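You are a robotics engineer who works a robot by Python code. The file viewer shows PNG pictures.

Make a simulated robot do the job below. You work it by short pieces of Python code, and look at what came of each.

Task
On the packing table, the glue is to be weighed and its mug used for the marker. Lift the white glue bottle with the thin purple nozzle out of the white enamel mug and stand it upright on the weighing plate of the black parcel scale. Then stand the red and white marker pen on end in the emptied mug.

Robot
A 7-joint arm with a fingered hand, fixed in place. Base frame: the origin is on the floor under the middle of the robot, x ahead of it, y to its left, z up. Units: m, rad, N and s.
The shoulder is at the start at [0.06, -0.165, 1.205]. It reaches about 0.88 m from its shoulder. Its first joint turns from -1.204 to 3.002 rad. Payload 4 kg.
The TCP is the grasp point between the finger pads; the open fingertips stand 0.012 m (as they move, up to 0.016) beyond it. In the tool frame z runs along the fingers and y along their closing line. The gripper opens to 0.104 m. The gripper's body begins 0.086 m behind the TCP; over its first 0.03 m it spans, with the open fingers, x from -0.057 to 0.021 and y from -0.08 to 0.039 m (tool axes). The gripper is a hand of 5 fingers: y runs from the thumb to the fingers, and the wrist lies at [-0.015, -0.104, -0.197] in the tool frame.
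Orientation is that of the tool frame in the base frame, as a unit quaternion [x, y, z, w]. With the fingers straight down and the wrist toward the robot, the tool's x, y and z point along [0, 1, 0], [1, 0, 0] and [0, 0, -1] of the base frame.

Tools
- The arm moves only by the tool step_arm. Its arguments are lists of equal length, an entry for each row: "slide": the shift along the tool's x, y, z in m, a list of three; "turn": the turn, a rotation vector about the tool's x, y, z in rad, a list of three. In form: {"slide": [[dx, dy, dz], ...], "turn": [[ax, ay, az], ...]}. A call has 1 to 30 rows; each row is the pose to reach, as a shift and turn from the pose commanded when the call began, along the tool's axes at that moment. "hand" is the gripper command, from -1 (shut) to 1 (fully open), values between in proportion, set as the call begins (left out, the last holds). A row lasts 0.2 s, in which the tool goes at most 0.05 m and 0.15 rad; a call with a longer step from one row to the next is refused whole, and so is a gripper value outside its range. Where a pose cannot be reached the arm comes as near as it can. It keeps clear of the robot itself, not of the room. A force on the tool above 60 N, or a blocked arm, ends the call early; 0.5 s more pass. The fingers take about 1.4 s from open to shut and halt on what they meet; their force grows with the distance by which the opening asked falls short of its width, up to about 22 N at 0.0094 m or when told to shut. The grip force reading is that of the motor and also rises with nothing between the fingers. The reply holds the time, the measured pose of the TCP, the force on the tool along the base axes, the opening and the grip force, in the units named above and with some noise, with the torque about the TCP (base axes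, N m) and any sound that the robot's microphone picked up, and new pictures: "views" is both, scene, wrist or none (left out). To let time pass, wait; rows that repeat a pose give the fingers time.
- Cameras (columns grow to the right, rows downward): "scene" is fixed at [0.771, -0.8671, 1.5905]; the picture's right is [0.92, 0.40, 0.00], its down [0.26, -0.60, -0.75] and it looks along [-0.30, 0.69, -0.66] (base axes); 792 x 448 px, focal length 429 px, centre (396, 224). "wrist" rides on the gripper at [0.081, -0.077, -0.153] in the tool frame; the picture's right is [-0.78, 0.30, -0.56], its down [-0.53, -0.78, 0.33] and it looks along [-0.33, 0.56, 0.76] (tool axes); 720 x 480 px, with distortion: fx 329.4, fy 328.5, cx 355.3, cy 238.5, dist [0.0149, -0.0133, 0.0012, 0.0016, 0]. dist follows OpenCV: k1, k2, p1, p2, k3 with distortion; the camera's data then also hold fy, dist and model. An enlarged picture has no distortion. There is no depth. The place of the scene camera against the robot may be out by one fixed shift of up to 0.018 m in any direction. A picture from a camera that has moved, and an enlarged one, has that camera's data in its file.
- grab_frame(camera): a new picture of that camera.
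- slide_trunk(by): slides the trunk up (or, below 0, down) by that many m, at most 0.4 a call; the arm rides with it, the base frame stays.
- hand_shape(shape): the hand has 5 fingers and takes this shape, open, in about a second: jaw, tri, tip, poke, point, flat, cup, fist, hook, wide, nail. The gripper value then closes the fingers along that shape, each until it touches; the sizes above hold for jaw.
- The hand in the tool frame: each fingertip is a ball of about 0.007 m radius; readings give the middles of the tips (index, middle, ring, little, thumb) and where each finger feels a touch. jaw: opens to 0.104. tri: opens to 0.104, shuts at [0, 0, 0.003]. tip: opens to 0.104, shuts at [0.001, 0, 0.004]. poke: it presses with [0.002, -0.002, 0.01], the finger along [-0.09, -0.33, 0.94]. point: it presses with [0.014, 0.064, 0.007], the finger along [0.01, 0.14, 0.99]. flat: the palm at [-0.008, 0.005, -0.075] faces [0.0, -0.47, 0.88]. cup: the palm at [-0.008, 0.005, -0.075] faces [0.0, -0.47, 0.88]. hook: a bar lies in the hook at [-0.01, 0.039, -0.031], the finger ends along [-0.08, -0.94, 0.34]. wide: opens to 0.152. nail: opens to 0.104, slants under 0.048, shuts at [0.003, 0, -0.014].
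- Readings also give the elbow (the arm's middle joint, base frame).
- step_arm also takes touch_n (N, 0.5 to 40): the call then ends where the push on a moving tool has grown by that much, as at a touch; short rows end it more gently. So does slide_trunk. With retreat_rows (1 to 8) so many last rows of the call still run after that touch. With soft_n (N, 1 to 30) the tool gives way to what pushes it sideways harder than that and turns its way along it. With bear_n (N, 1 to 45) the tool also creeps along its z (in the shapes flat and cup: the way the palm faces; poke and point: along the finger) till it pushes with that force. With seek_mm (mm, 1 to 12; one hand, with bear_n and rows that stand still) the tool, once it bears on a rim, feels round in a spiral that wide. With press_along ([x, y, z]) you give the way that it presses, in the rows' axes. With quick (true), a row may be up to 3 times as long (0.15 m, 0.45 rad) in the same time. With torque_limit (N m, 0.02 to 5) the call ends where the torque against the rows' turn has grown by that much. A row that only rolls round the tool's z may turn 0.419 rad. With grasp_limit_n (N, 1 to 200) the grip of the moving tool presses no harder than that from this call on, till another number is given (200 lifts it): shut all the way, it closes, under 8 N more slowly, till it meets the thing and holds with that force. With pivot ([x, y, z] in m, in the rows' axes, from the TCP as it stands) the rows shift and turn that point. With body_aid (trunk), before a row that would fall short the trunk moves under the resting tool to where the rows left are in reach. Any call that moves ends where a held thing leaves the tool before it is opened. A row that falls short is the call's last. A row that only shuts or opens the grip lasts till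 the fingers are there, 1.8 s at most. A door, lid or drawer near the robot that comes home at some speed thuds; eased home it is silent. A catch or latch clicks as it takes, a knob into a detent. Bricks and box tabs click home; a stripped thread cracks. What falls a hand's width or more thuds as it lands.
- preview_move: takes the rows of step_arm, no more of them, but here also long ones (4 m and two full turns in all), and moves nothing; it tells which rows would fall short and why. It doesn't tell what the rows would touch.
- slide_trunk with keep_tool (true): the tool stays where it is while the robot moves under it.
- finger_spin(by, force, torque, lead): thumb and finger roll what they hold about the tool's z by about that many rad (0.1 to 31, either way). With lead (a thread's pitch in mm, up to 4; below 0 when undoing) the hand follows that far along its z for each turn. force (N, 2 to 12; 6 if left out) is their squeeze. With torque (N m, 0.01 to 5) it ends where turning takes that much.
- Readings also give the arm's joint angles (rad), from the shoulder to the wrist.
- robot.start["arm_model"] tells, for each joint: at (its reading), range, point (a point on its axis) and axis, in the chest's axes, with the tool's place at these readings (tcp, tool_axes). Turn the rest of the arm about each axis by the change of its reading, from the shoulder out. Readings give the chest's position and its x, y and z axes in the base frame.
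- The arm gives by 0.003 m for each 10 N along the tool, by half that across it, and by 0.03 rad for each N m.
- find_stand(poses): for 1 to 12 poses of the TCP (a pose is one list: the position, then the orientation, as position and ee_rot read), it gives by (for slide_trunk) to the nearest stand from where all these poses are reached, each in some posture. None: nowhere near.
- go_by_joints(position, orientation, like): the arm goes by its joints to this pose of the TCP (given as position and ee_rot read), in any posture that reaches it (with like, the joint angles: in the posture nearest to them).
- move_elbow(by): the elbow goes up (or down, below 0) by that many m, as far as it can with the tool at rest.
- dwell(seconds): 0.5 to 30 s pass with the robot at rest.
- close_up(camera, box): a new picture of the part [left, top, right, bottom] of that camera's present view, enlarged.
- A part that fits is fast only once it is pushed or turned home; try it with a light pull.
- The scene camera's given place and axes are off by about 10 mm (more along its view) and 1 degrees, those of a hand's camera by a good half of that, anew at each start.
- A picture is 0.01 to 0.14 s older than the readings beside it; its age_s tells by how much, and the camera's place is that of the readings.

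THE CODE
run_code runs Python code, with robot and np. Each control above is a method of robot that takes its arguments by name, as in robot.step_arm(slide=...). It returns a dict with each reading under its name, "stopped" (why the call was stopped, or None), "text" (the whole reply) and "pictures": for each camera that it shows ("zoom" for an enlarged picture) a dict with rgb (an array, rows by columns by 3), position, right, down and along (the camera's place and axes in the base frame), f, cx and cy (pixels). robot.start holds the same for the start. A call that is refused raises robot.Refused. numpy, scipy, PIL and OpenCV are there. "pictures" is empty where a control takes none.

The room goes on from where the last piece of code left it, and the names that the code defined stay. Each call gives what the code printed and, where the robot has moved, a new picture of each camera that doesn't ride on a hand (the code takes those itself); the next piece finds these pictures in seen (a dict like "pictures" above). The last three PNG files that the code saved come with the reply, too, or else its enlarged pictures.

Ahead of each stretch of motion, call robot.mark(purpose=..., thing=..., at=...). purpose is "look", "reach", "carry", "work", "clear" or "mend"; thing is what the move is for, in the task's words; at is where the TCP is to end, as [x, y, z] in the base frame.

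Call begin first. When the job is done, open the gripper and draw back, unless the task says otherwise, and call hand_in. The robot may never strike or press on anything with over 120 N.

Request:
begin()

```text
The code runs in /workdir/runs/start0.
clock: 0.0
position: [0.4468, 0.0687, 1.2553]
ee_rot: [0.707, 0.707, 0.0, -0.001]
force: [0.2, 0.9, -0.5]
moment: [0.01, 0.0, 0.0]
grip_width: 0.1037
grip_force: 0.1
shape: jaw
fingertips: [[0.0062, 0.0574, 0.0024], [-0.0109, 0.0587, 0.0039], [-0.029, 0.0594, 0.0001], [-0.043, 0.0567, -0.0192], [0.0005, -0.059, 0.0021]]
joint angles: [2.101, 0.326, -1.354, 1.834, -1.632, 1.772, -1.653]
elbow: [0.3389, -0.2564, 1.3761]
trunk travel left (down, up): [-0.7, 0.21]
chest position: [0.003, -0.0014, 1.2065]
chest axes: [[1.0, 0.0, -0.0024], [0.0, 1.0, 0.0013], [0.0024, -0.0013, 1.0]]
at 0 s; pictures: scene
```

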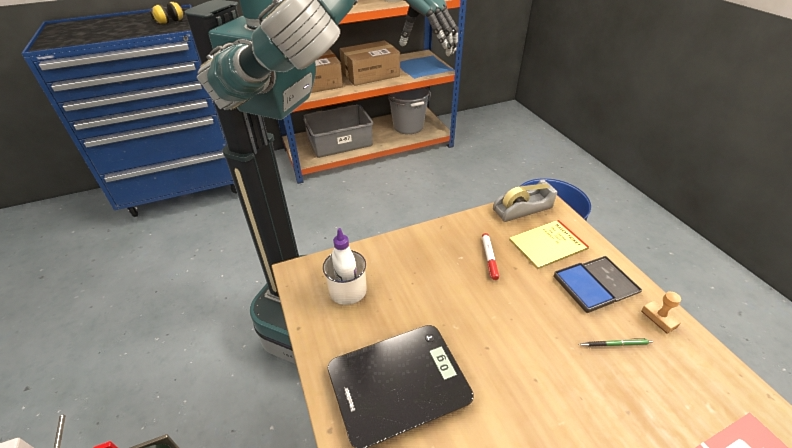

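```python
import pprint
s=robot.start
for k,v in s.items():
    if k!='pictures': print(k, v)
for k,p in s['pictures'].items():
    print(k,{a:b for a,b in p.items() if a!='rgb'})
from PIL import Image
w=robot.grab_frame(camera='wrist')
print(w['text'])
pw=w['pictures']['wrist']
print({a:b for a,b in pw.items() if a!='rgb'})
Image.fromarray(pw['rgb']).save('w0.png')
z1=robot.close_up(camera='scene',box=[290,215,410,315])
Image.fromarray(z1['pictures']['zoom']['rgb']).save('z1.png')
z2=robot.close_up(camera='scene',box=[440,215,560,295])
Image.fromarray(z2['pictures']['zoom']['rgb']).save('z2.png')
print({a:b for a,b in z1['pictures']['zoom'].items() if a!='rgb'},z1['pictures']['zoom']['rgb'].shape)
```

```text
stopped None
text clock: 0.0
position: [0.4468, 0.0687, 1.2553]
ee_rot: [0.707, 0.707, 0.0, -0.001]
force: [0.2, 0.9, -0.5]
moment: [0.01, 0.0, 0.0]
grip_width: 0.1037
grip_force: 0.1
shape: jaw
fingertips: [[0.0062, 0.0574, 0.0024], [-0.0109, 0.0587, 0.0039], [-0.029, 0.0594, 0.0001], [-0.043, 0.0567, -0.0192], [0.0005, -0.059, 0.0021]]
joint angles: [2.101, 0.326, -1.354, 1.834, -1.632, 1.772, -1.653]
elbow: [0.3389, -0.2564, 1.3761]
trunk travel left (down, up): [-0.7, 0.21]
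chest position: [0.003, -0.0014, 1.2065]
chest axes: [[1.0, 0.0, -0.0024], [0.0, 1.0, 0.0013], [0.0024, -0.0013, 1.0]]
clock 0.0
position [0.4468, 0.0687, 1.2553]
ee_rot [0.707, 0.707, 0.0, -0.001]
force [0.2, 0.9, -0.5]
moment [0.01, 0.0, 0.0]
grip_width 0.1037
grip_force 0.1
shape jaw
fingertips [[0.0062, 0.0574, 0.0024], [-0.0109, 0.0587, 0.0039], [-0.029, 0.0594, 0.0001], [-0.043, 0.0567, -0.0192], [0.0005, -0.059, 0.0021]]
joint angles [2.101, 0.326, -1.354, 1.834, -1.632, 1.772, -1.653]
elbow [0.3389, -0.2564, 1.3761]
trunk travel left (down, up) [-0.7, 0.21]
chest position [0.003, -0.0014, 1.2065]
chest axes [[1.0, 0.0, -0.0024], [0.0, 1.0, 0.0013], [0.0024, -0.0013, 1.0]]
arm_model {'at': [2.10207, 0.32655, -1.35438, 1.83347, -1.63188, 1.77203, -1.65283], 'range': [[-1.15192, 2.96706], [-0.40143, 2.56563], [-2.56563, 2.56563], [0.03491, 2.51327], [-2.86234, 2.86234], [-2.00713, 2.00713], [-3.00197, 3.00197]], 'point': [[0.0571, -0.0934, 0.0002], [0.0571, -0.1634, 0.0003], [0.1402, -0.1961, 0.0495], [0.3375, -0.2537, 0.1711], [0.3483, -0.1551, 0.2033], [0.3359, 0.0575, 0.2481], [0.3692, 0.0574, 0.2043]], 'axis': [[0.0, -1.0, 0.0013], [0.5087, -0.0011, -0.8609], [0.8154, -0.3201, 0.4823], [-0.5562, -0.2024, 0.806], [-0.0569, 0.9769, 0.206], [-0.7936, 0.081, -0.603], [0.6049, -0.0014, -0.7963]], 'slides': [False, False, False, False, False, False, False], 'tcp': [0.4411, 0.0722, 0.0513], 'tool_axes': [[0.0002, 1.0, -0.0017], [1.0, -0.0002, 0.0039], [0.0039, -0.0017, -1.0]]}
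scene {'position': array([ 0.771 , -0.8671,  1.5905]), 'right': array([0.9165, 0.4   , 0.    ]), 'down': array([ 0.2634, -0.6036, -0.7525]), 'along': array([-0.301 ,  0.6897, -0.6586]), 'f': 428.7, 'cx': 396.0, 'cy': 224.0, 'age_s': 0.027}
wrist {'position': array([0.3719, 0.15  , 1.4064]), 'right': array([ 0.2968, -0.7758,  0.5569]), 'down': array([-0.777 , -0.5352, -0.3314]), 'along': array([ 0.5552, -0.3343, -0.7616]), 'f': 329.4, 'cx': 355.3, 'cy': 238.5, 'fy': 328.5, 'dist': array([ 0.0149, -0.0133,  0.0012,  0.0016,  0.    ]), 'model': 'radial', 'age_s': 0.03}
taken
{'position': array([0.3719, 0.15  , 1.4064]), 'right': array([ 0.2968, -0.7758,  0.5569]), 'down': array([-0.777 , -0.5352, -0.3314]), 'along': array([ 0.5552, -0.3343, -0.7616]), 'f': 329.4, 'cx': 355.3, 'cy': 238.5, 'fy': 328.5, 'dist': array([ 0.0149, -0.0133,  0.0012,  0.0016,  0.    ]), 'model': 'radial', 'age_s': 0.03}
{'position': array([ 0.771 , -0.8671,  1.5905]), 'right': array([0.9165, 0.4   , 0.    ]), 'down': array([ 0.2634, -0.6036, -0.7525]), 'along': array([-0.301 ,  0.6897, -0.6586]), 'f': 1920.6, 'cx': 602.1, 'cy': 40.3, 'age_s': 0.027} (448, 792, 3)
at 0 s; pictures: w0.png, z1.png, z2.png
```

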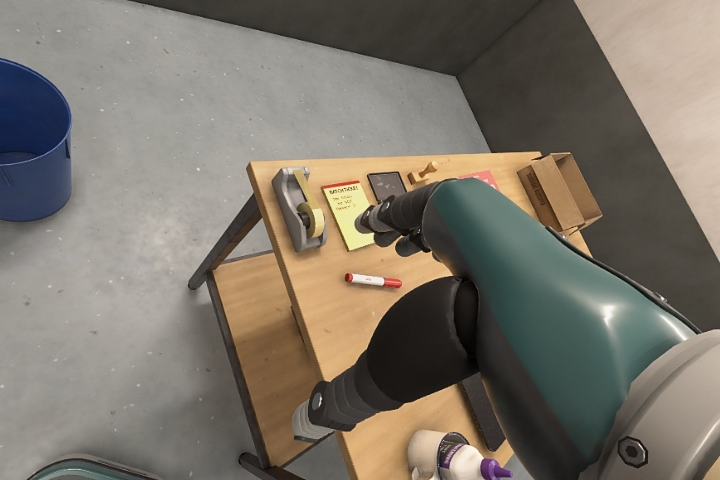

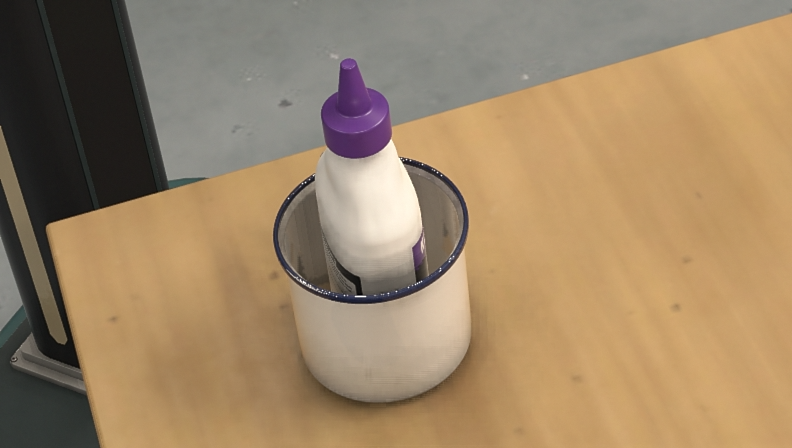

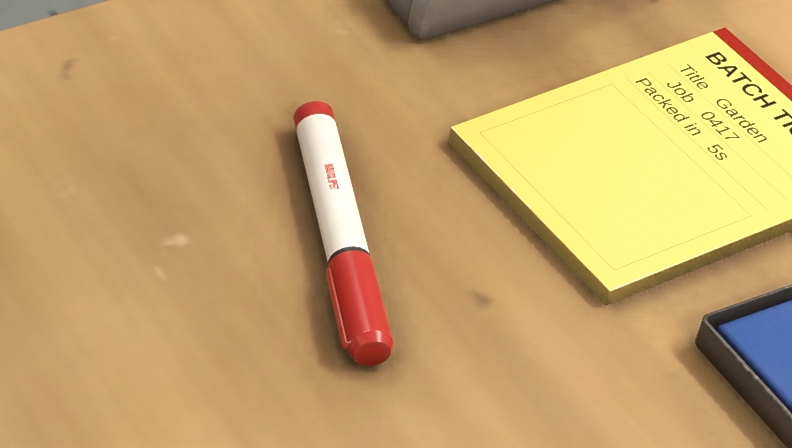

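```python
import cv2
from scipy.spatial.transform import Rotation as Rot
np.set_printoptions(precision=4,suppress=True)
def ray(p,u,v):
    if 'dist' in p and p.get('dist') is not None and np.any(p['dist']):
        K=np.array([[p['f'],0,p['cx']],[0,p.get('fy',p['f']),p['cy']],[0,0,1]])
        x,y=cv2.undistortPoints(np.array([[[u,v]]],float),K,np.array(p['dist']))[0,0]
    else:
        x=(u-p['cx'])/p['f']; y=(v-p['cy'])/p.get('fy',p['f'])
    d=np.array(p['along'])+x*np.array(p['right'])+y*np.array(p['down'])
    return np.array(p['position']),d/np.linalg.norm(d)
def onz(p,u,v,z):
    o,d=ray(p,u,v); return o+d*(z-o[2])/d[2]
def tri(*rs):
    A=np.zeros((3,3));b=np.zeros(3)
    for o,d in rs:
        M=np.eye(3)-np.outer(d,d);A+=M;b+=M@o
    X=np.linalg.solve(A,b)
    return X,[float(np.linalg.norm(np.cross(X-o,d))) for o,d in rs]
def proj(p,X):
    X=np.atleast_2d(X)-np.array(p['position'])
    c=np.stack([X@p['right'],X@p['down'],X@p['along']],1)
    K=np.array([[p['f'],0,p['cx']],[0,p.get('fy',p['f']),p['cy']],[0,0,1]])
    dist=np.array(p['dist']) if p.get('dist') is not None else np.zeros(5)
    return cv2.projectPoints(c,np.zeros(3),np.zeros(3),K,dist)[0][:,0]
def zoom(cam,box,name):
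    z=robot.close_up(camera=cam,box=box)['pictures']['zoom']
    Image.fromarray(z['rgb']).save(name); return z
S0=s['pictures']['scene']; Z1=z1['pictures']['zoom']; Z2=z2['pictures']['zoom']
W1=zoom('wrist',[395,400,515,480],'a.png')
W2=zoom('wrist',[310,230,430,310],'b.png')
W3=zoom('wrist',[230,140,410,260],'c.png')
print(W1['rgb'].shape,{a:b for a,b in W1.items() if a!='rgb'})
```

```text
(482, 720, 3) {'position': array([0.3719, 0.15  , 1.4064]), 'right': array([ 0.2968, -0.7758,  0.5569]), 'down': array([-0.777 , -0.5352, -0.3314]), 'along': array([ 0.5552, -0.3343, -0.7616]), 'f': 1989.3, 'cx': -236.4, 'cy': -970.2, 'age_s': 0.03}
at 0 s; pictures: a.png, b.png, c.png
```

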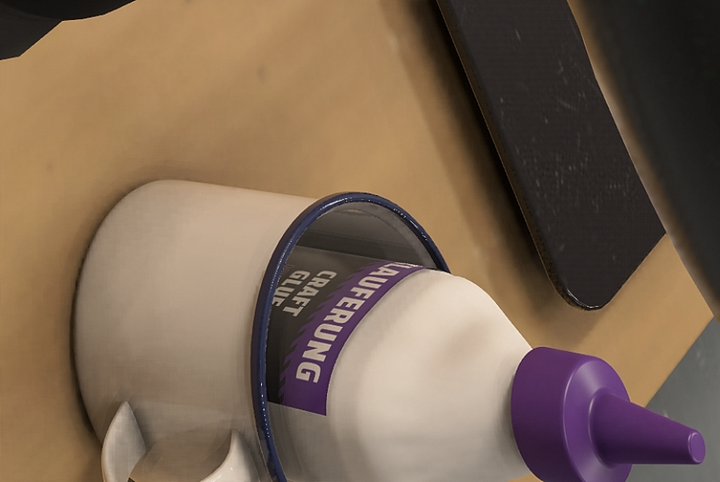

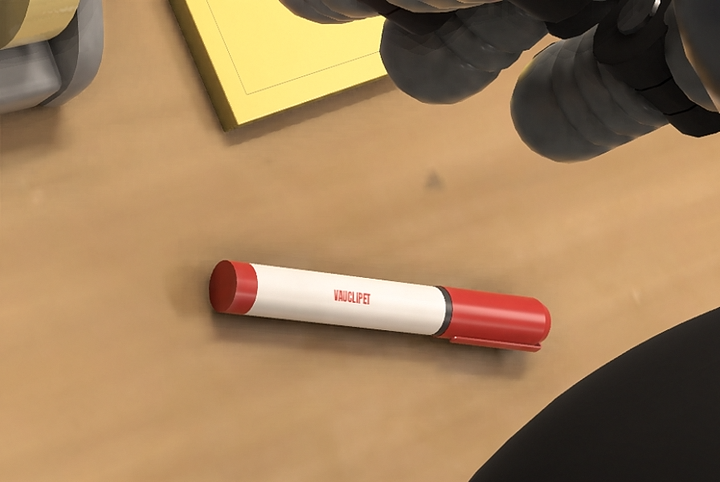

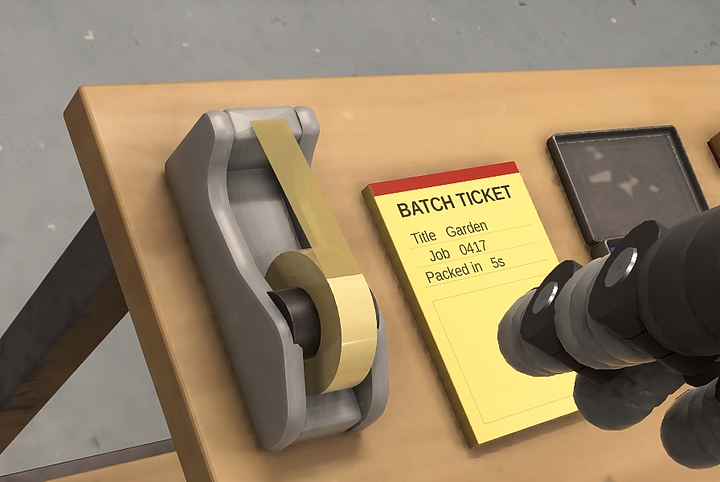

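```python
print('nozzle',tri(ray(Z1,348,63),ray(W1,697,447)))
print('padcorner',tri(ray(Z2,451,127),ray(W2,237,124)))
print('pad red',tri(ray(Z2,724,28),ray(W3,369,184)))
print('knot',tri(ray(Z2,483,298),ray(W2,434,181)))
print('text',tri(ray(Z2,331,177),ray(W2,352,297)))
print('capend',tri(ray(Z2,372,352),ray(W2,545,323)))
print('tail',tri(ray(Z2,313,115),ray(W2,222,286)))
print('knot2',tri(ray(Z1,577,378),ray(W1,263,73)))
Z3=zoom('scene',[310,310,490,448],'a.png')
Z4=zoom('scene',[470,165,620,280],'b.png')
Z5=zoom('scene',[305,222,385,310],'c.png')
```

```text
nozzle (array([ 0.4375, -0.3636,  1.0568]), [0.0015053230020322414, 0.0015053230020323175])
padcorner (array([ 0.7182, -0.0732,  0.8906]), [0.002843999395767721, 0.002843999395767611])
pad red (array([0.8148, 0.0363, 0.8918]), [0.0044153647080082846, 0.004415364708008275])
knot (array([ 0.7511, -0.1575,  0.8814]), [0.0027511424484103052, 0.0027511424484101383])
text (array([ 0.6805, -0.1309,  0.8983]), [0.001977466339583246, 0.0019774663395832315])
capend (array([ 0.7187, -0.2124,  0.8918]), [0.001750354220468382, 0.0017503542204683762])
tail (array([ 0.6626, -0.0887,  0.8906]), [0.0023217959109532705, 0.0023217959109533624])
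knot2 (array([ 0.5254, -0.3634,  0.8971]), [0.0122082980957899, 0.012208298095790094])
at 0 s; pictures: a.png, b.png, c.png
```

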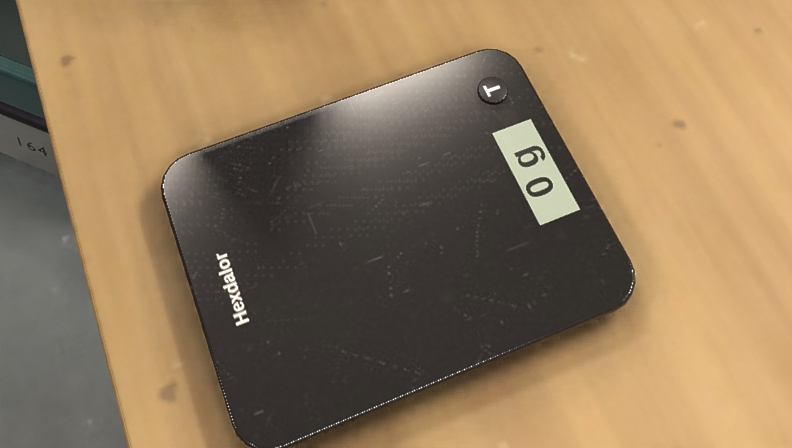

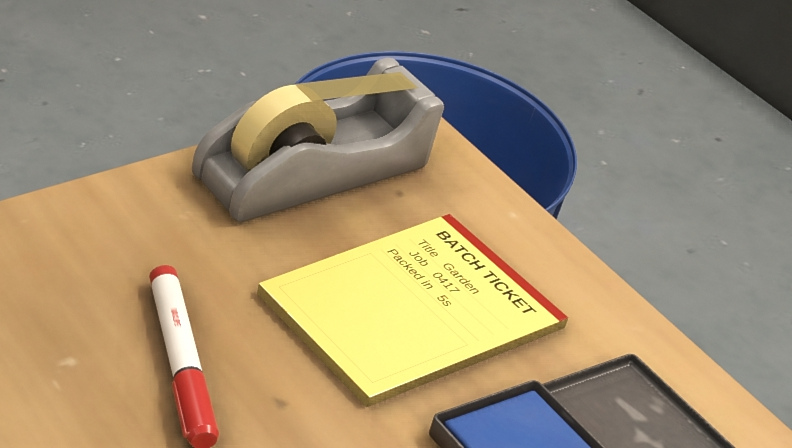

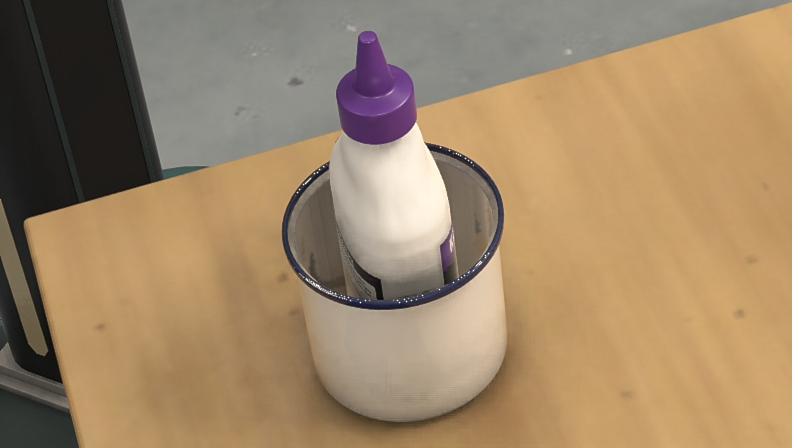

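```python
from scipy.optimize import least_squares
def fitcircle(obs,x0):
    def res(x):
        r=[]
        for p,pts in obs:
            for u,v in pts:
                X=onz(p,u,v,x[2]); r.append(np.hypot(X[0]-x[0],X[1]-x[1])-x[3])
        return r
    o=least_squares(res,x0); return o.x,np.abs(o.fun).max()
rimS=[(285,230),(294,262),(320,289),(355,302),(393,305),(440,292),(480,264),(501,220),(493,182),(468,157),(435,146),(322,168),(297,194)]
rimW=[(355,196),(320,205),(290,238),(268,290),(260,350),(264,420),(276,470),(390,205),(420,232),(445,266)]
print('rim',fitcircle([(Z5,rimS),(W1,rimW)],[0.43,-0.36,0.96,0.04]))
for z in (0.95,0.96,0.97):
    f=lambda x:[np.hypot(*(onz(Z5,u,v,z)[:2]-x[:2]))-x[2] for u,v in rimS]
    print(z,least_squares(f,[0.43,-0.36,0.04]).x)
print('base front',onz(Z5,410,421,0.881))
print('nozzle',tri(ray(Z5,367,36),ray(W1,697,447)))
print('nozzle base',tri(ray(Z5,374,84),ray(W1,606,430)))
print('cap top',tri(ray(Z5,375,88),ray(W1,597,425)))
for z in (0.9,0.91):
  print([onz(Z3,u,v,z) for u,v in [(153,163),(508,38),(645,295),(245,462),(492,90),(535,172),(233,290)]])
print('table corner',onz(Z5,26,217,0.881), onz(S0,316,447,0.881), onz(S0,500,203,0.881),onz(W3,80,87,0.881))
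# cap widths
for (a,b) in [((337,100),(415,95)),((330,190),(447,190)),((340,240),(455,225))]:
    o,d1=ray(Z5,*a);o,d2=ray(Z5,*b)
    print(np.linalg.norm(d1-d2)*np.linalg.norm(np.array([0.4375,-0.3636,1.0])-o))
print('handle',onz(W1,110,470,0.91),onz(W1,125,410,0.91),onz(W1,238,440,0.945))
W4=zoom('wrist',[380,380,560,480],'a.png')
```

```text
rim (array([ 0.4376, -0.3623,  0.9582,  0.0433]), np.float64(0.0012684795059226261))
0.95 [ 0.4333 -0.3557  0.0439]
0.96 [ 0.4386 -0.3637  0.0432]
0.97 [ 0.4438 -0.3717  0.0426]
base front [ 0.4566 -0.3962  0.881 ]
nozzle (array([ 0.4375, -0.3636,  1.0568]), [0.0014788347155208865, 0.0014788347155209785])
nozzle base (array([ 0.4371, -0.363 ,  1.0323]), [0.0009259350051167551, 0.0009259350051168614])
cap top (array([ 0.4375, -0.3627,  1.03  ]), [0.001180624550711044, 0.0011806245507109947])
[array([ 0.4873, -0.5349,  0.9   ]), array([ 0.639 , -0.3779,  0.9   ]), array([ 0.7569, -0.4994,  0.9   ]), array([ 0.607 , -0.6529,  0.9   ]), array([ 0.6428, -0.4158,  0.9   ]), array([ 0.6826, -0.4557,  0.9   ]), array([ 0.5623, -0.5815,  0.9   ])]
[array([ 0.4915, -0.5398,  0.91  ]), array([ 0.6409, -0.385 ,  0.91  ]), array([ 0.7571, -0.5048,  0.91  ]), array([ 0.6094, -0.656 ,  0.91  ]), array([ 0.6446, -0.4223,  0.91  ]), array([ 0.6839, -0.4617,  0.91  ]), array([ 0.5653, -0.5856,  0.91  ])]
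table corner [ 0.2457 -0.3644  0.881 ] [ 0.5446 -0.6637  0.881 ] [0.6665 0.0644 0.881 ] [0.7632 0.1737 0.881 ]
0.02972302673386048
0.04444922084132122
0.043960600482827676
handle [ 0.3962 -0.3202  0.91  ] [ 0.4109 -0.322   0.91  ] [ 0.4121 -0.3301  0.945 ]
at 0 s; pictures: a.png
```

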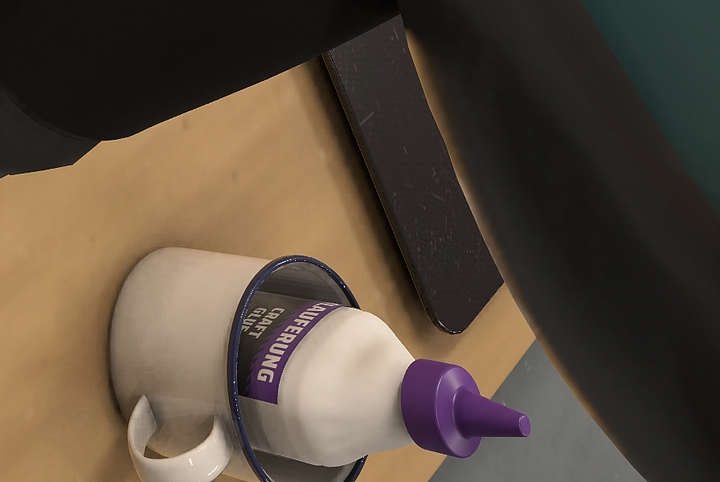

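```python
from scipy.spatial.transform import Slerp
from scipy.interpolate import CubicSpline, PchipInterpolator
AM=s['arm_model']
def fk(q,chest=None):
    cp=np.array(s['chest position']) if chest is None else np.array(chest)
    CA=np.array(s['chest axes']).T
    R=np.eye(3);t=np.zeros(3);pts=[]
    for i in range(7):
        p=np.array(AM['point'][i]);a=np.array(AM['axis'][i]);a=a/np.linalg.norm(a)
        pts.append(cp+CA@(R@p+t))
        Ri=Rot.from_rotvec(a*(q[i]-AM['at'][i])).as_matrix()
        t=R@(p-Ri@p)+t;R=R@Ri
    return cp+CA@(R@np.array(AM['tcp'])+t),CA@R@np.array(AM['tool_axes']).T,pts
print(fk(AM['at']))
RNG=np.array(AM['range'])
def ik(P,R,q0,w=0.01):
    def f(q):
        p,r,_=fk(q)
        return np.r_[(p-P)*5,Rot.from_matrix(r@R.T).as_rotvec(),w*(q-q0)]
    o=least_squares(f,np.clip(q0,RNG[:,0]+1e-3,RNG[:,1]-1e-3),bounds=(RNG[:,0],RNG[:,1]))
    return o.x,np.linalg.norm(o.fun[:6])
R0=np.array([[0,1,0],[1,0,0],[0,0,-1.]]).T
def Rz(deg): return Rot.from_euler('z',deg,degrees=True).as_matrix()
def Ry(deg): return Rot.from_euler('y',deg,degrees=True).as_matrix()
def Rx(deg): return Rot.from_euler('x',deg,degrees=True).as_matrix()
def quat(R): return Rot.from_matrix(R).as_quat().tolist()
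class St: pass
C=St(); C.p=np.array(s['position']); C.R=Rot.from_quat(s['ee_rot']).as_matrix(); C.last=s
def sync(r=None):
    r=r or C.last
    C.p=np.array(r['position']); C.R=Rot.from_quat(r['ee_rot']).as_matrix()
def rows_from(poses,p0=None,Rr=None):
    p0=C.p if p0 is None else p0; Rr=C.R if Rr is None else Rr
    sl=[(Rr.T@(p-p0)).tolist() for p,R in poses]
    tu=[Rot.from_matrix(Rr.T@R).as_rotvec().tolist() for p,R in poses]
    return sl,tu
def path(way,v=0.04,w=0.12,p0=None,Rr=None,ease=True):
    """smooth path through waypoints [(p,R)..] from the commanded pose"""
    p0=C.p if p0 is None else p0; Rr=C.R if Rr is None else Rr
    P=[p0]+[np.array(p,float) for p,R in way]; Rs=[Rr]+[R for p,R in way]
    d=[max(np.linalg.norm(P[i+1]-P[i])/v,Rot.from_matrix(Rs[i].T@Rs[i+1]).magnitude()/w,1e-3) for i in range(len(P)-1)]
    T=np.r_[0,np.cumsum(d)]
    sp=PchipInterpolator(T,np.array(P)); sl=Slerp(T,Rot.from_matrix(np.array(Rs)))
    tt=np.linspace(0,T[-1],600); pp=sp(tt); rr=sl(tt)
    ds=np.maximum(np.linalg.norm(np.diff(pp,axis=0),axis=1)/v,(rr[:-1].inv()*rr[1:]).magnitude()/w)+1e-9
    L=np.r_[0,np.cumsum(ds)]
    n=int(np.ceil(L[-1]))+(2 if ease else 0)
    st=np.ones(n)
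    if ease and n>=4: st[0]=0.4;st[1]=0.8;st[-2]=0.7;st[-1]=0.3
    u=np.cumsum(st)/st.sum()*L[-1]
    t=np.clip(np.interp(u,L,tt),0,T[-1])
    return [(sp(x),sl(x).as_matrix()) for x in t]
def show(r):
    print('t',r['clock'],'stop',r['stopped'],'pos',r['position'],'rot',r['ee_rot'],'F',r['force'],'M',r['moment'],'w',r['grip_width'],'gf',r['grip_force'])
    print('q',r['joint angles'],'elbow',r['elbow'],'chest',r['chest position'])
    for l in r['text'].split('\n'):
        if not l.split(':')[0] in ('clock','position','ee_rot','force','moment','grip_width','grip_force','joint angles','elbow','chest position','chest axes','trunk travel left (down, up)'): print('  ',l)
def run(poses,**kw):
    sl,tu=rows_from(poses)
    r=robot.step_arm(slide=sl,turn=tu,**kw); C.last=r
    if r['stopped'] is None: C.p,C.R=poses[-1]
    else: sync(r)
    show(r); return r
def prev(poses,p0=None,Rr=None):
    sl,tu=rows_from(poses,p0,Rr); print(robot.preview_move(slide=sl,turn=tu)['text'])
q0=np.array(s['joint angles'])
for yaw in (-30,-15,0,15,30):
    q=q0.copy();R=Rz(yaw)@R0
    for p,r in path([([0.4375,-0.363,1.10],R),([0.4375,-0.363,1.025],R)])[::2]: q,e=ik(p,r,q)
    print(yaw,q,round(e,4),fk(q)[2][3])
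ps=path([([0.44,-0.25,1.17],R0),([0.4375,-0.3605,1.10],R0)])
print(len(ps)); prev(ps+[(np.array([0.4375,-0.3605,1.025]),R0),(np.array([0.4375,-0.3605,1.125]),R0),(np.array([0.612,-0.527,1.125]),R0),(np.array([0.612,-0.527,1.04]),R0)])
```

```text
(array([0.4442, 0.0707, 1.2568]), array([[ 0.0002,  1.    ,  0.0015],
       [ 1.    , -0.0002, -0.0004],
       [-0.0004,  0.0015, -1.    ]]), [array([ 0.0601, -0.0948,  1.2064]), array([ 0.0601, -0.1648,  1.2065]), array([ 0.1433, -0.1976,  1.2554]), array([ 0.3409, -0.2553,  1.3765]), array([ 0.3518, -0.1568,  1.4088]), array([0.3395, 0.0558, 1.4539]), array([0.3727, 0.0557, 1.41  ])])
-30 [ 1.7021  1.5844 -1.6451  2.2472 -2.1408  1.3811 -1.9092] 0.0 [ 0.0755 -0.505   1.207 ]
-15 [ 1.6906  1.6523 -1.6296  2.2181 -2.038   1.1995 -2.2311] 0.0 [ 0.0525 -0.5052  1.2043]
0 [ 1.6759  1.6916 -1.6143  2.1599 -1.8648  1.0589 -2.5974] 0.0 [ 0.0392 -0.5047  1.2034]
15 [ 1.6477  1.6993 -1.5896  2.0786 -1.6365  0.9852 -3.    ] 0.0 [ 0.0365 -0.5045  1.2042]
30 [ 0.2354  1.9201 -0.4288  2.1423 -1.5718  0.6072 -3.002 ] 0.2009 [ 0.0526 -0.4871  1.3162]
14
would fall short: row 17, 18 (row 17: joint 7 at its end (1 is at the shoulder); short by 0.085 m and 0.017 rad; another posture of the arm reaches the last pose; with body_aid the robot looks for a place from which the rows are in reach)
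fingertips at the last pose, as now bent (base frame): [[0.669, -0.52, 1.038], [0.67, -0.537, 1.037], [0.67, -0.554, 1.041], [0.668, -0.569, 1.06], [0.552, -0.526, 1.038]]
at 0 s; pictures: scene
```

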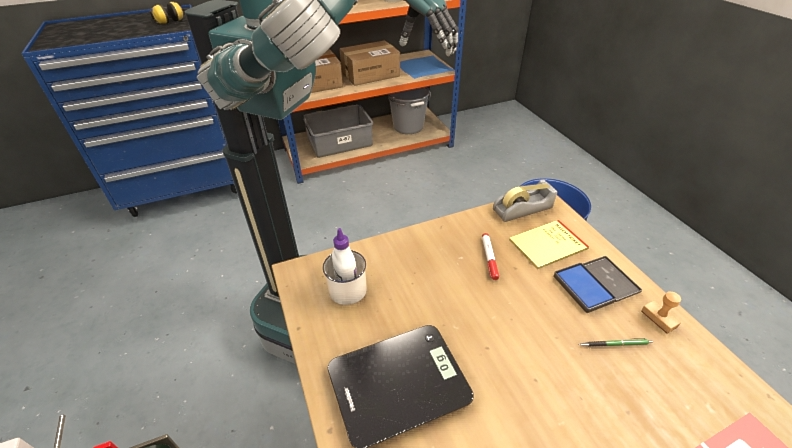

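```python
def prevt(poses,p0=None,Rr=None):
    sl,tu=rows_from(poses,p0,Rr)
    try: return robot.preview_move(slide=sl,turn=tu)['text'].split('fingertips')[0].strip()
    except robot.Refused as e: return 'REF '+str(e)
A=np.array
tail=A([0.6626,-0.0887,0.890]); capend=A([0.7187,-0.2124,0.890]); ax=(capend-tail)/np.linalg.norm(capend-tail)
myaw=np.degrees(np.arctan2(ax[0],-ax[1])); print(myaw,np.linalg.norm(capend-tail))
def Rpick(th,yaw=None): return Rz(myaw if yaw is None else yaw)@R0@Ry(-th)
def RA(psi,phi):
    z=A([np.cos(np.radians(psi))*np.cos(np.radians(phi)),np.sin(np.radians(psi))*np.cos(np.radians(phi)),-np.sin(np.radians(phi))])
    y=A([np.sin(np.radians(psi)),-np.cos(np.radians(psi)),0]); return np.c_[np.cross(y,z),y,z]
print(Rpick(15))
g=tail+ax*0.016
for yaw in (-25,-40):
  for th in (0,15,25):
    R=Rz(yaw)@R0
    seq=[(A([0.4375,-0.3605,1.10]),R),(A([0.4375,-0.3605,1.025]),R),(A([0.4375,-0.3605,1.125]),R),(A([0.612,-0.527,1.125]),R),(A([0.612,-0.527,1.04]),R),(A([0.612,-0.527,1.12]),R),
         (g+[0,0,0.1],Rpick(th)),(g+[0,0,0.005],Rpick(th)),(g+[0,0,0.15],Rpick(th)),(A([0.4376,-0.3625,1.11]),RA(50,th+5)),(A([0.4376,-0.3625,1.005]),RA(50,th+5))]
    print(yaw,th,prevt(seq))
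```

```text
24.395079523371752 0.13582672785575012
[[-0.399   0.9107  0.1069]
 [ 0.8797  0.413  -0.2357]
 [-0.2588  0.     -0.9659]]
-25 0 every row is in reach
-25 15 every row is in reach
-25 25 every row is in reach
-40 0 every row is in reach
-40 15 every row is in reach
-40 25 every row is in reach
at 0 s; pictures: scene
```

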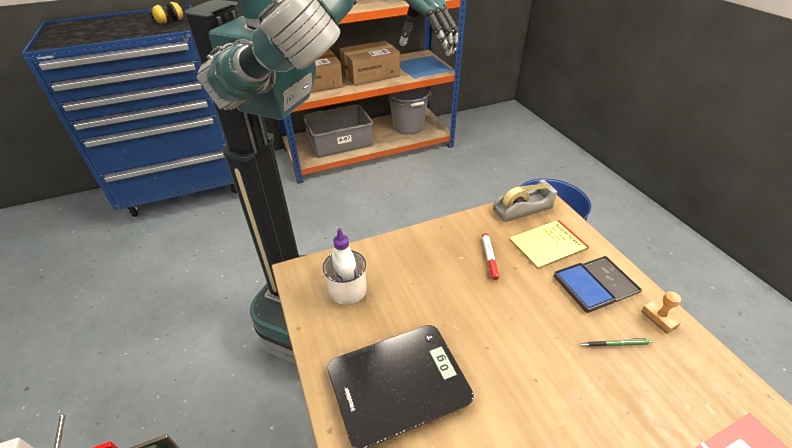

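```python
def hv(wd): return float(np.clip(2*wd/0.104-1,-1,1))
RB=Rz(-30)@R0
cap=A([0.4375,-0.363,1.021])
gp=cap+RB@A([0.0025,0,-0.004])
print(gp)
hover=A([gp[0],gp[1],1.095])
robot.mark(purpose='reach',thing='white glue bottle',at=gp.tolist())
ps=path([([0.441,-0.27,1.175],Rz(-24)@R0),(hover,RB)],v=0.042)
print(len(ps))
r=run(ps,hand=hv(0.066),views='both')
H1=r['pictures']['wrist']; Image.fromarray(H1['rgb']).save('a.png')
print({a:b for a,b in H1.items() if a!='rgb'})
print(proj(H1,[[0.4375,-0.3636,1.0568],[0.4375,-0.3627,1.03]]))
```

```text
[ 0.4387 -0.3608  1.025 ]
14
t 4.0 stop None pos [0.4396, -0.3589, 1.0937] rot [0.865, 0.502, 0.0, 0.001] F [0.0, -0.4, 0.7] M [-0.02, -0.01, 0.02] w 0.0682 gf 0.1
q [1.857, 1.532, -1.553, 2.22, -1.981, 1.56, -1.981] elbow [0.09, -0.5031, 1.216] chest [0.0009, -0.0039, 1.2053]
   shape: jaw
   fingertips: [[0.0053, 0.039, 0.0044], [-0.0107, 0.0399, 0.0045], [-0.0268, 0.0415, 0.0003], [-0.041, 0.0421, -0.0116], [0.0005, -0.0411, 0.0035]]
   joints allow a turn about the tool's z of: [5.236, -0.698]
{'position': array([ 0.4138, -0.2504,  1.2463]), 'right': array([-0.1289, -0.8206,  0.5568]), 'down': array([-0.9405, -0.0767, -0.3309]), 'along': array([ 0.3142, -0.5663, -0.7619]), 'f': 329.4, 'cx': 355.3, 'cy': 238.5, 'fy': 328.5, 'dist': array([ 0.0149, -0.0133,  0.0012,  0.0016,  0.    ]), 'model': 'radial', 'age_s': 0.028}
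[[331.3889 313.2997]
 [311.5176 319.2754]]
at 4 s; pictures: scene, a.png
```

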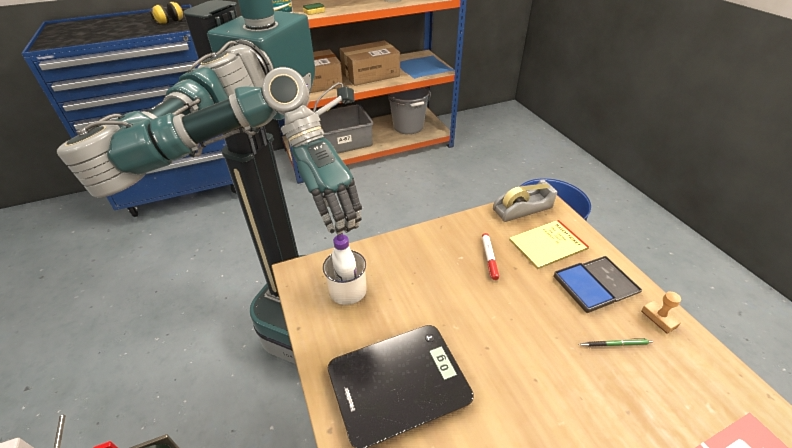

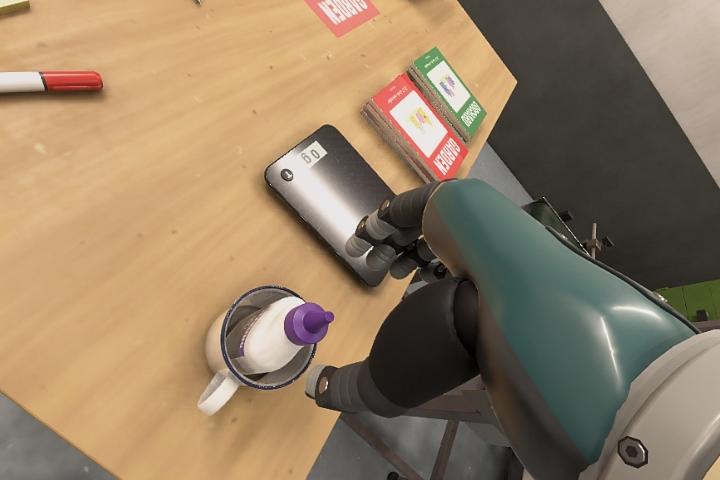

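```python
from PIL import ImageDraw
def tips(r):
    R=Rot.from_quat(r['ee_rot']).as_matrix(); return A(r['position'])+A(r['fingertips'])@R.T
def circ(c,rad,n=40): 
    t=np.linspace(0,2*np.pi,n); return A(c)+rad*np.c_[np.cos(t),np.sin(t),0*t]
def overlay(p,name,pts=(),lines=(),balls=()):
    im=Image.fromarray(p['rgb']).copy();d=ImageDraw.Draw(im)
    for X in pts:
        u,v=proj(p,X)[0]; d.line([u-4,v,u+4,v],fill=(0,255,0)); d.line([u,v-4,u,v+4],fill=(0,255,0))
    for L in lines: d.line([tuple(x) for x in proj(p,L)],fill=(0,255,255))
    for X in balls:
        u,v=proj(p,X)[0]; rr=0.007*p['f']/((A(X)-p['position'])@p['along']); d.ellipse([u-rr,v-rr,u+rr,v+rr],outline=(255,0,0))
    im.save(name)
H1a=zoom('wrist',[190,230,460,420],'t.png')
H1b=zoom('scene',[290,190,400,290],'t.png')
H1c=zoom('wrist',[250,110,430,300],'c.png')
L=[circ([0.4375,-0.363,1.03],0.0147),circ([0.4375,-0.363,1.012],0.0147),circ([0.4376,-0.3623,0.9582],0.0433)]
overlay(H1a,'a.png',[[0.4375,-0.3636,1.0568]],L,tips(r))
overlay(H1b,'b.png',[[0.4375,-0.3636,1.0568]],L,tips(r))
Image.fromarray(H1c['rgb']).save('c.png')
```

```text
at 4 s; pictures: a.png, b.png, c.png
```

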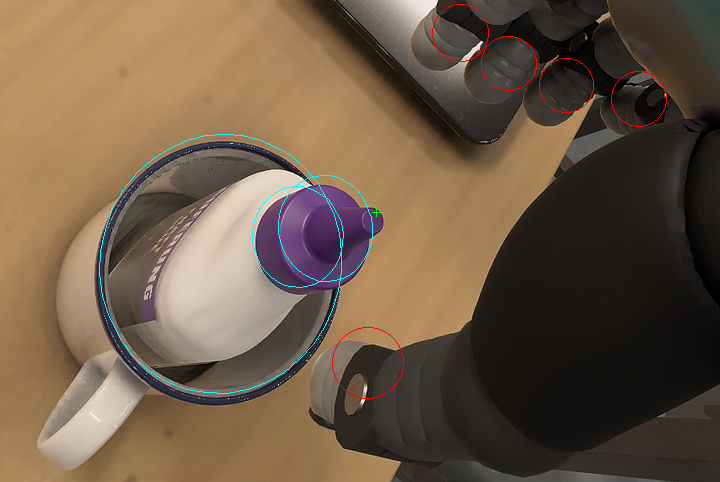

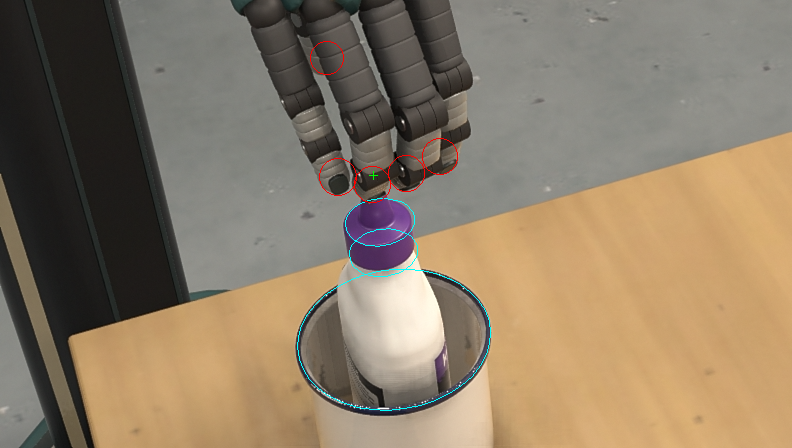

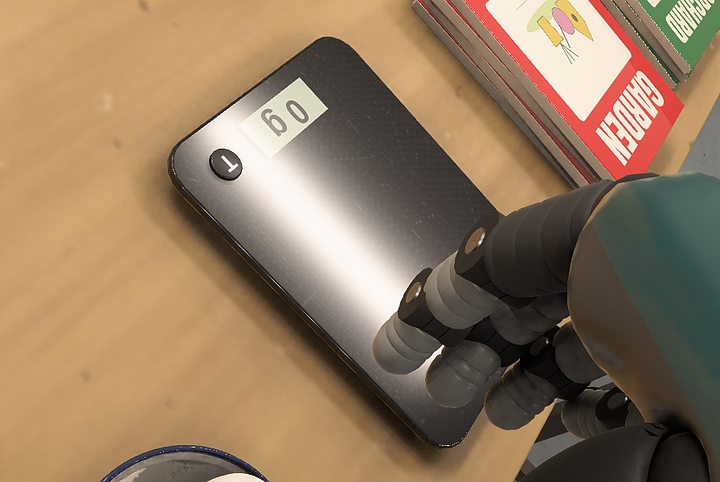

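```python
r_h1=r
H1d=zoom('wrist',[0,0,180,120],'a.png')
H1e=zoom('wrist',[330,190,450,290],'t.png')
overlay(H1e,'b.png',balls=tips(r))
H1f=zoom('scene',[305,180,385,250],'t.png')
overlay(H1f,'c.png',balls=tips(r))
```

```text
at 4 s; pictures: b.png, t.png, c.png
```

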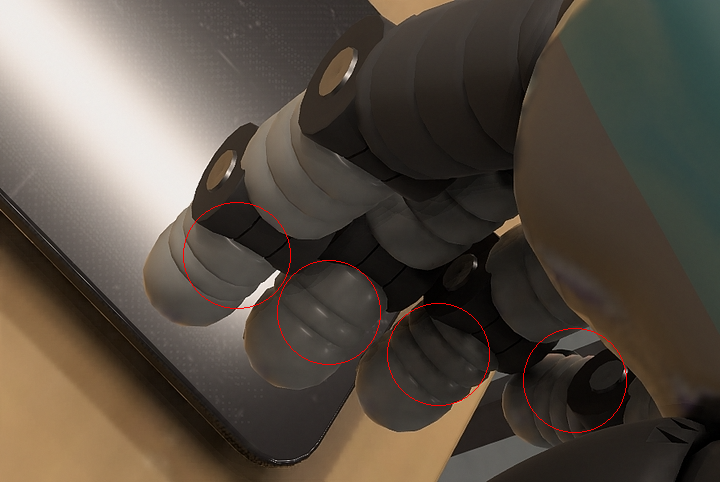

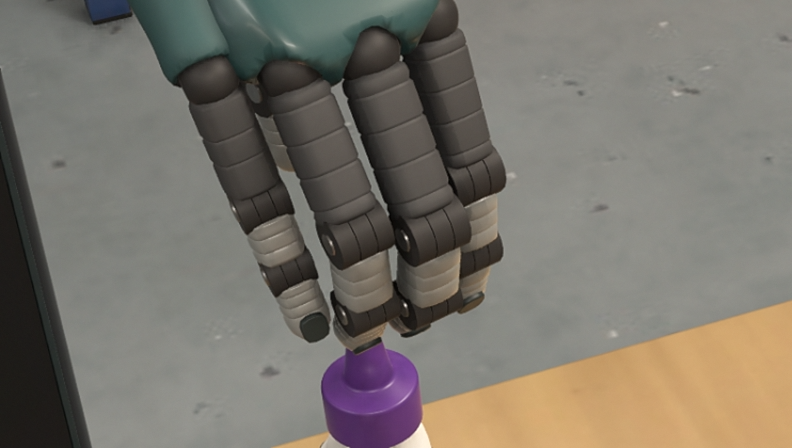

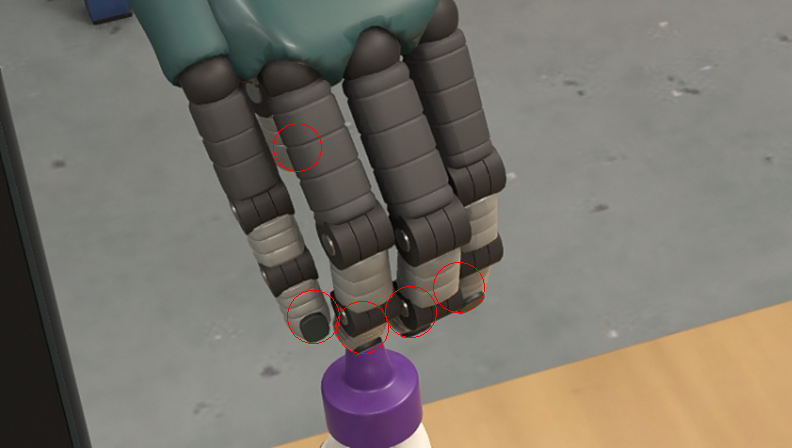

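View /workdir/runs/start0/a.png

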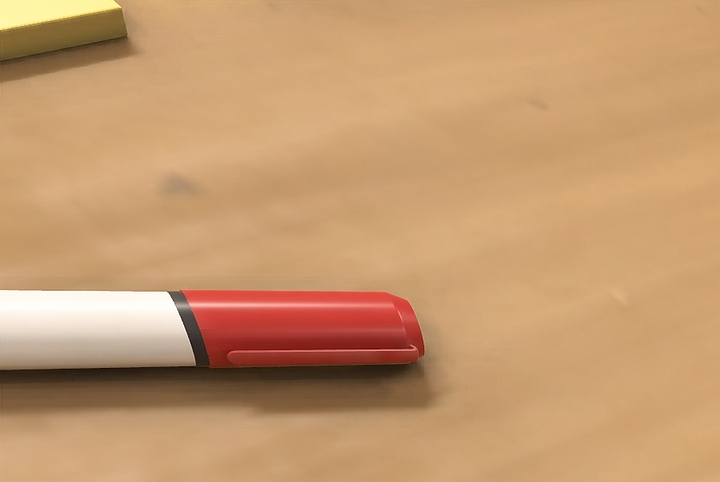

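```python
def cam_fix(p,x):
    """x: 3 shift, 3 rot in camera's own axes"""
    B=np.c_[p['right'],p['down'],p['along']]; U,_,Vt=np.linalg.svd(B); B=U@Vt
    B2=B@Rot.from_rotvec(x[3:6]).as_matrix()
    q=dict(p); q['position']=A(p['position'])+B@x[:3]; q['right'],q['down'],q['along']=B2.T; return q
OBS={
 'nozzle':[('s',Z5,367,36),('w',W1,697,447),('w',H1a,376,220)],
 'T':[('s',Z3,492,90),('w',H1c,226,165)],
 'd1':[('s',Z3,530,119),('w',H1c,238,124)],
 'd2':[('s',Z3,580,210),('w',H1c,299,77)],
 'd3':[('s',Z3,541,225),('w',H1c,328,108)],
 'd4':[('s',Z3,492,131),('w',H1c,269,158)],
 'knot':[('s',Z2,483,298),('w',W2,434,181),('w',H1d,178,184)],
 'pad1':[('s',Z2,451,127),('w',W2,237,124)],
 'pad2':[('s',Z2,724,28),('w',W3,369,184)],
 'pad3':[('s',Z2,610,291),('w',H1d,122,8)],
 'pad4':[('s',Z4,566,319),('w',W3,514,161)],
 'text':[('s',Z2,331,177),('w',W2,352,297)],
 'knot3':[('s',Z1,676,307),('w',W1,263,73),('w',H1a,124,71)],
}
T1=tips(r_h1)
KNOWN=[('w',H1e,197,273,T1[0],0.0015),('w',H1e,298,336,T1[1],0.0015),('w',H1e,408,381,T1[2],0.0015),('w',H1a,345,385,T1[4],0.003),
       ('s',H1f,310,318,T1[3],0.002),('s',H1f,361,328,T1[2],0.002),('s',H1f,412,313,T1[1],0.002),('s',H1f,462,288,T1[0],0.002)]
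def bundle(OBS,KNOWN,verbose=True,extra=None):
    names=list(OBS); X0=[tri(*[ray(p,u,v) for c,p,u,v in OBS[n]])[0] for n in names]
    def res(x,det=False):
        cx={'s':x[:6],'w':x[6:12]}; out=[x[:3]/0.010,x[3:6]/0.012,x[6:9]/0.004,x[9:12]/0.007]; dd={}
        for i,n in enumerate(names):
            X=x[12+3*i:15+3*i]; dd[n]=[]
            for c,p,u,v in OBS[n]:
                q=cam_fix(p,cx[c]); dist=np.linalg.norm(X-q['position'])
                e=(proj(q,X)[0]-[u,v])/p['f']*dist
                out.append(e/np.hypot(0.0007,0.002*dist*(c=='w'))); dd[n].append(np.round(e*1000,1))
        for k,(c,p,u,v,X,sg) in enumerate(KNOWN):
            q=cam_fix(p,cx[c]); e=(proj(q,X)[0]-[u,v])/p['f']*np.linalg.norm(X-q['position']); out.append(e/sg); dd['k%d'%k]=np.round(e*1000,1)
        if extra: out.append(extra({n:x[12+3*i:15+3*i] for i,n in enumerate(names)}))
        return dd if det else np.concatenate(out)
    o=least_squares(res,np.r_[np.zeros(12),np.concatenate(X0)],x_scale=0.01,loss='soft_l1')
    PT={n:o.x[12+3*i:15+3*i] for i,n in enumerate(names)}
    if verbose:
        print(o.x[:6],o.x[6:12]); dd=res(o.x,True)
        for n in dd: print(n,PT.get(n,''),[list(map(float,np.atleast_1d(e))) for e in dd[n]])
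    return o.x[:6],o.x[6:12],PT
XS,XW,PT=bundle(OBS,KNOWN)
print('--- without the fingertips'); _=bundle(OBS,[])
```

```text
[ 0.0018 -0.002   0.0045 -0.0038 -0.0028  0.0098] [ 0.004  -0.0041 -0.0018 -0.0042  0.0014  0.0064]
nozzle [ 0.4379 -0.3662  1.0594] [[0.2, 0.1], [0.6, 1.2], [-0.3, -0.1]]
T [ 0.6406 -0.4181  0.9006] [[0.0, -0.0], [0.0, 0.1]]
d1 [ 0.6669 -0.4272  0.9003] [[0.2, -0.1], [0.3, 0.6]]
d2 [ 0.7092 -0.469   0.8992] [[0.1, -0.0], [0.1, 0.3]]
d3 [ 0.6927 -0.4857  0.8997] [[-0.0, 0.0], [-0.1, -0.1]]
d4 [ 0.6498 -0.4433  0.9009] [[0.1, -0.0], [0.1, 0.1]]
knot [ 0.7516 -0.1642  0.8836] [[0.0, 0.2], [2.0, 0.3], [-0.6, 0.1]]
pad1 [ 0.7194 -0.0783  0.8906] [[0.0, -0.0], [-0.0, 0.2]]
pad2 [0.8166 0.0309 0.8912] [[-0.0, 0.0], [0.1, -0.3]]
pad3 [ 0.7967 -0.1493  0.8919] [[-0.1, 0.1], [-0.0, -0.1]]
pad4 [ 0.8934 -0.0381  0.8898] [[0.1, -0.0], [-0.1, 0.5]]
text [ 0.6813 -0.1359  0.8986] [[0.1, -0.0], [-0.1, 0.7]]
knot3 [ 0.5205 -0.3419  0.9185] [[-51.8, -0.2], [-5.7, -18.3], [0.5, -1.3]]
k0  [[1.0], [0.8]]
k1  [[-0.2], [-0.2]]
k2  [[-0.3], [-0.8]]
k3  [[1.0], [-1.9]]
k4  [[0.6], [0.0]]
k5  [[0.2], [0.1]]
k6  [[-0.3], [-0.2]]
k7  [[-0.9], [-0.4]]
--- without the fingertips
[ 0.0023 -0.0006  0.0099 -0.0027 -0.0049  0.0069] [-0.0001 -0.0001 -0.001  -0.0012  0.0008  0.0063]
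nozzle [ 0.4355 -0.3634  1.0554] [[0.3, 0.1], [0.4, 1.1], [-0.2, -0.1]]
T [ 0.6385 -0.4148  0.8971] [[0.0, -0.0], [0.0, 0.1]]
d1 [ 0.6648 -0.4239  0.8968] [[0.2, -0.1], [0.3, 0.6]]
d2 [ 0.7073 -0.4655  0.8958] [[0.1, -0.0], [0.1, 0.3]]
d3 [ 0.6908 -0.4823  0.8963] [[-0.1, 0.0], [-0.1, -0.2]]
d4 [ 0.6478 -0.44    0.8973] [[0.1, -0.0], [0.1, 0.1]]
knot [ 0.7486 -0.161   0.8808] [[0.0, 0.2], [1.8, 0.1], [-0.5, 0.2]]
pad1 [ 0.7161 -0.0755  0.888 ] [[0.0, -0.0], [-0.0, 0.2]]
pad2 [0.8128 0.0336 0.889 ] [[-0.0, 0.0], [0.1, -0.3]]
pad3 [ 0.7936 -0.1461  0.8892] [[-0.0, 0.0], [-0.0, -0.1]]
pad4 [ 0.8896 -0.0351  0.8877] [[0.0, -0.0], [-0.1, 0.4]]
text [ 0.6782 -0.1331  0.8959] [[0.1, -0.0], [-0.1, 0.6]]
knot3 [ 0.5183 -0.3389  0.9148] [[-51.6, -0.2], [-5.9, -18.6], [0.5, -1.2]]
at 4 s; pictures: none, as the robot has not moved
```

```python
del OBS['knot3']
XS,XW,PT=bundle(OBS,KNOWN,False); print(XS,XW,PT['nozzle'],PT['knot'])
FS=lambda p:cam_fix(p,XS); FW=lambda p:cam_fix(p,XW)
cap=A([0.4375,-0.3655,1.023])
gp=cap+RB@A([0.0025,0,-0.004])
sync()
robot.mark(purpose='reach',thing='white glue bottle',at=gp.tolist())
ps=path([(A([gp[0],gp[1],1.065]),RB),(gp,RB)],v=0.025)
r=run(ps)
r=run([(C.p,C.R)],hand=-1,grasp_limit_n=16,views='both')
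G1=r['pictures']['wrist']; r_g1=r
G1a=zoom('wrist',[230,190,470,420],'a.png')
G1b=zoom('scene',[290,205,400,310],'b.png')
```

```text
[ 0.0024 -0.0036  0.0031 -0.0062 -0.0033  0.01  ] [ 0.0038 -0.0042 -0.0024 -0.0046  0.0023  0.0054] [ 0.4379 -0.3664  1.0596] [ 0.7522 -0.1639  0.8825]
t 5.4 stop None pos [0.4365, -0.3633, 1.028] rot [0.867, 0.498, -0.001, 0.0] F [-0.5, 0.8, -0.1] M [0.02, 0.01, 0.01] w 0.0682 gf 0.1
q [1.717, 1.58, -1.639, 2.257, -2.129, 1.408, -1.901] elbow [0.0779, -0.5045, 1.2052] chest [0.0008, -0.004, 1.2053]
   shape: jaw
   fingertips: [[0.0053, 0.039, 0.0044], [-0.0107, 0.0399, 0.0045], [-0.0268, 0.0415, 0.0003], [-0.041, 0.0421, -0.0116], [0.0005, -0.0411, 0.0035]]
   joints allow a turn about the tool's z of: [5.236, -0.698]
t 7.9 stop None pos [0.4364, -0.3632, 1.0279] rot [0.867, 0.498, -0.001, 0.0] F [0.1, 0.2, 0.7] M [0.0, 0.0, -0.03] w 0.0203 gf 15.2
q [1.717, 1.58, -1.641, 2.258, -2.131, 1.408, -1.901] elbow [0.0779, -0.5045, 1.2052] chest [0.0009, -0.004, 1.2052]
   mean force: [0.26, -0.04, 0.19]
   shape: jaw
   fingertips: [[0.0071, 0.0153, 0.0039], [-0.0111, 0.0177, 0.0024], [-0.0272, 0.0109, 0.0], [-0.0428, 0.0122, -0.0119], [-0.0014, -0.0202, 0.0031]]
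   touch: [[0.004, 0.0116, 0.0051], [-0.0104, 0.0131, 0.0034], -, -, [-0.0017, -0.015, 0.003]]
   joints allow a turn about the tool's z of: [5.236, -0.698]
at 8 s; pictures: scene, a.png, b.png
```

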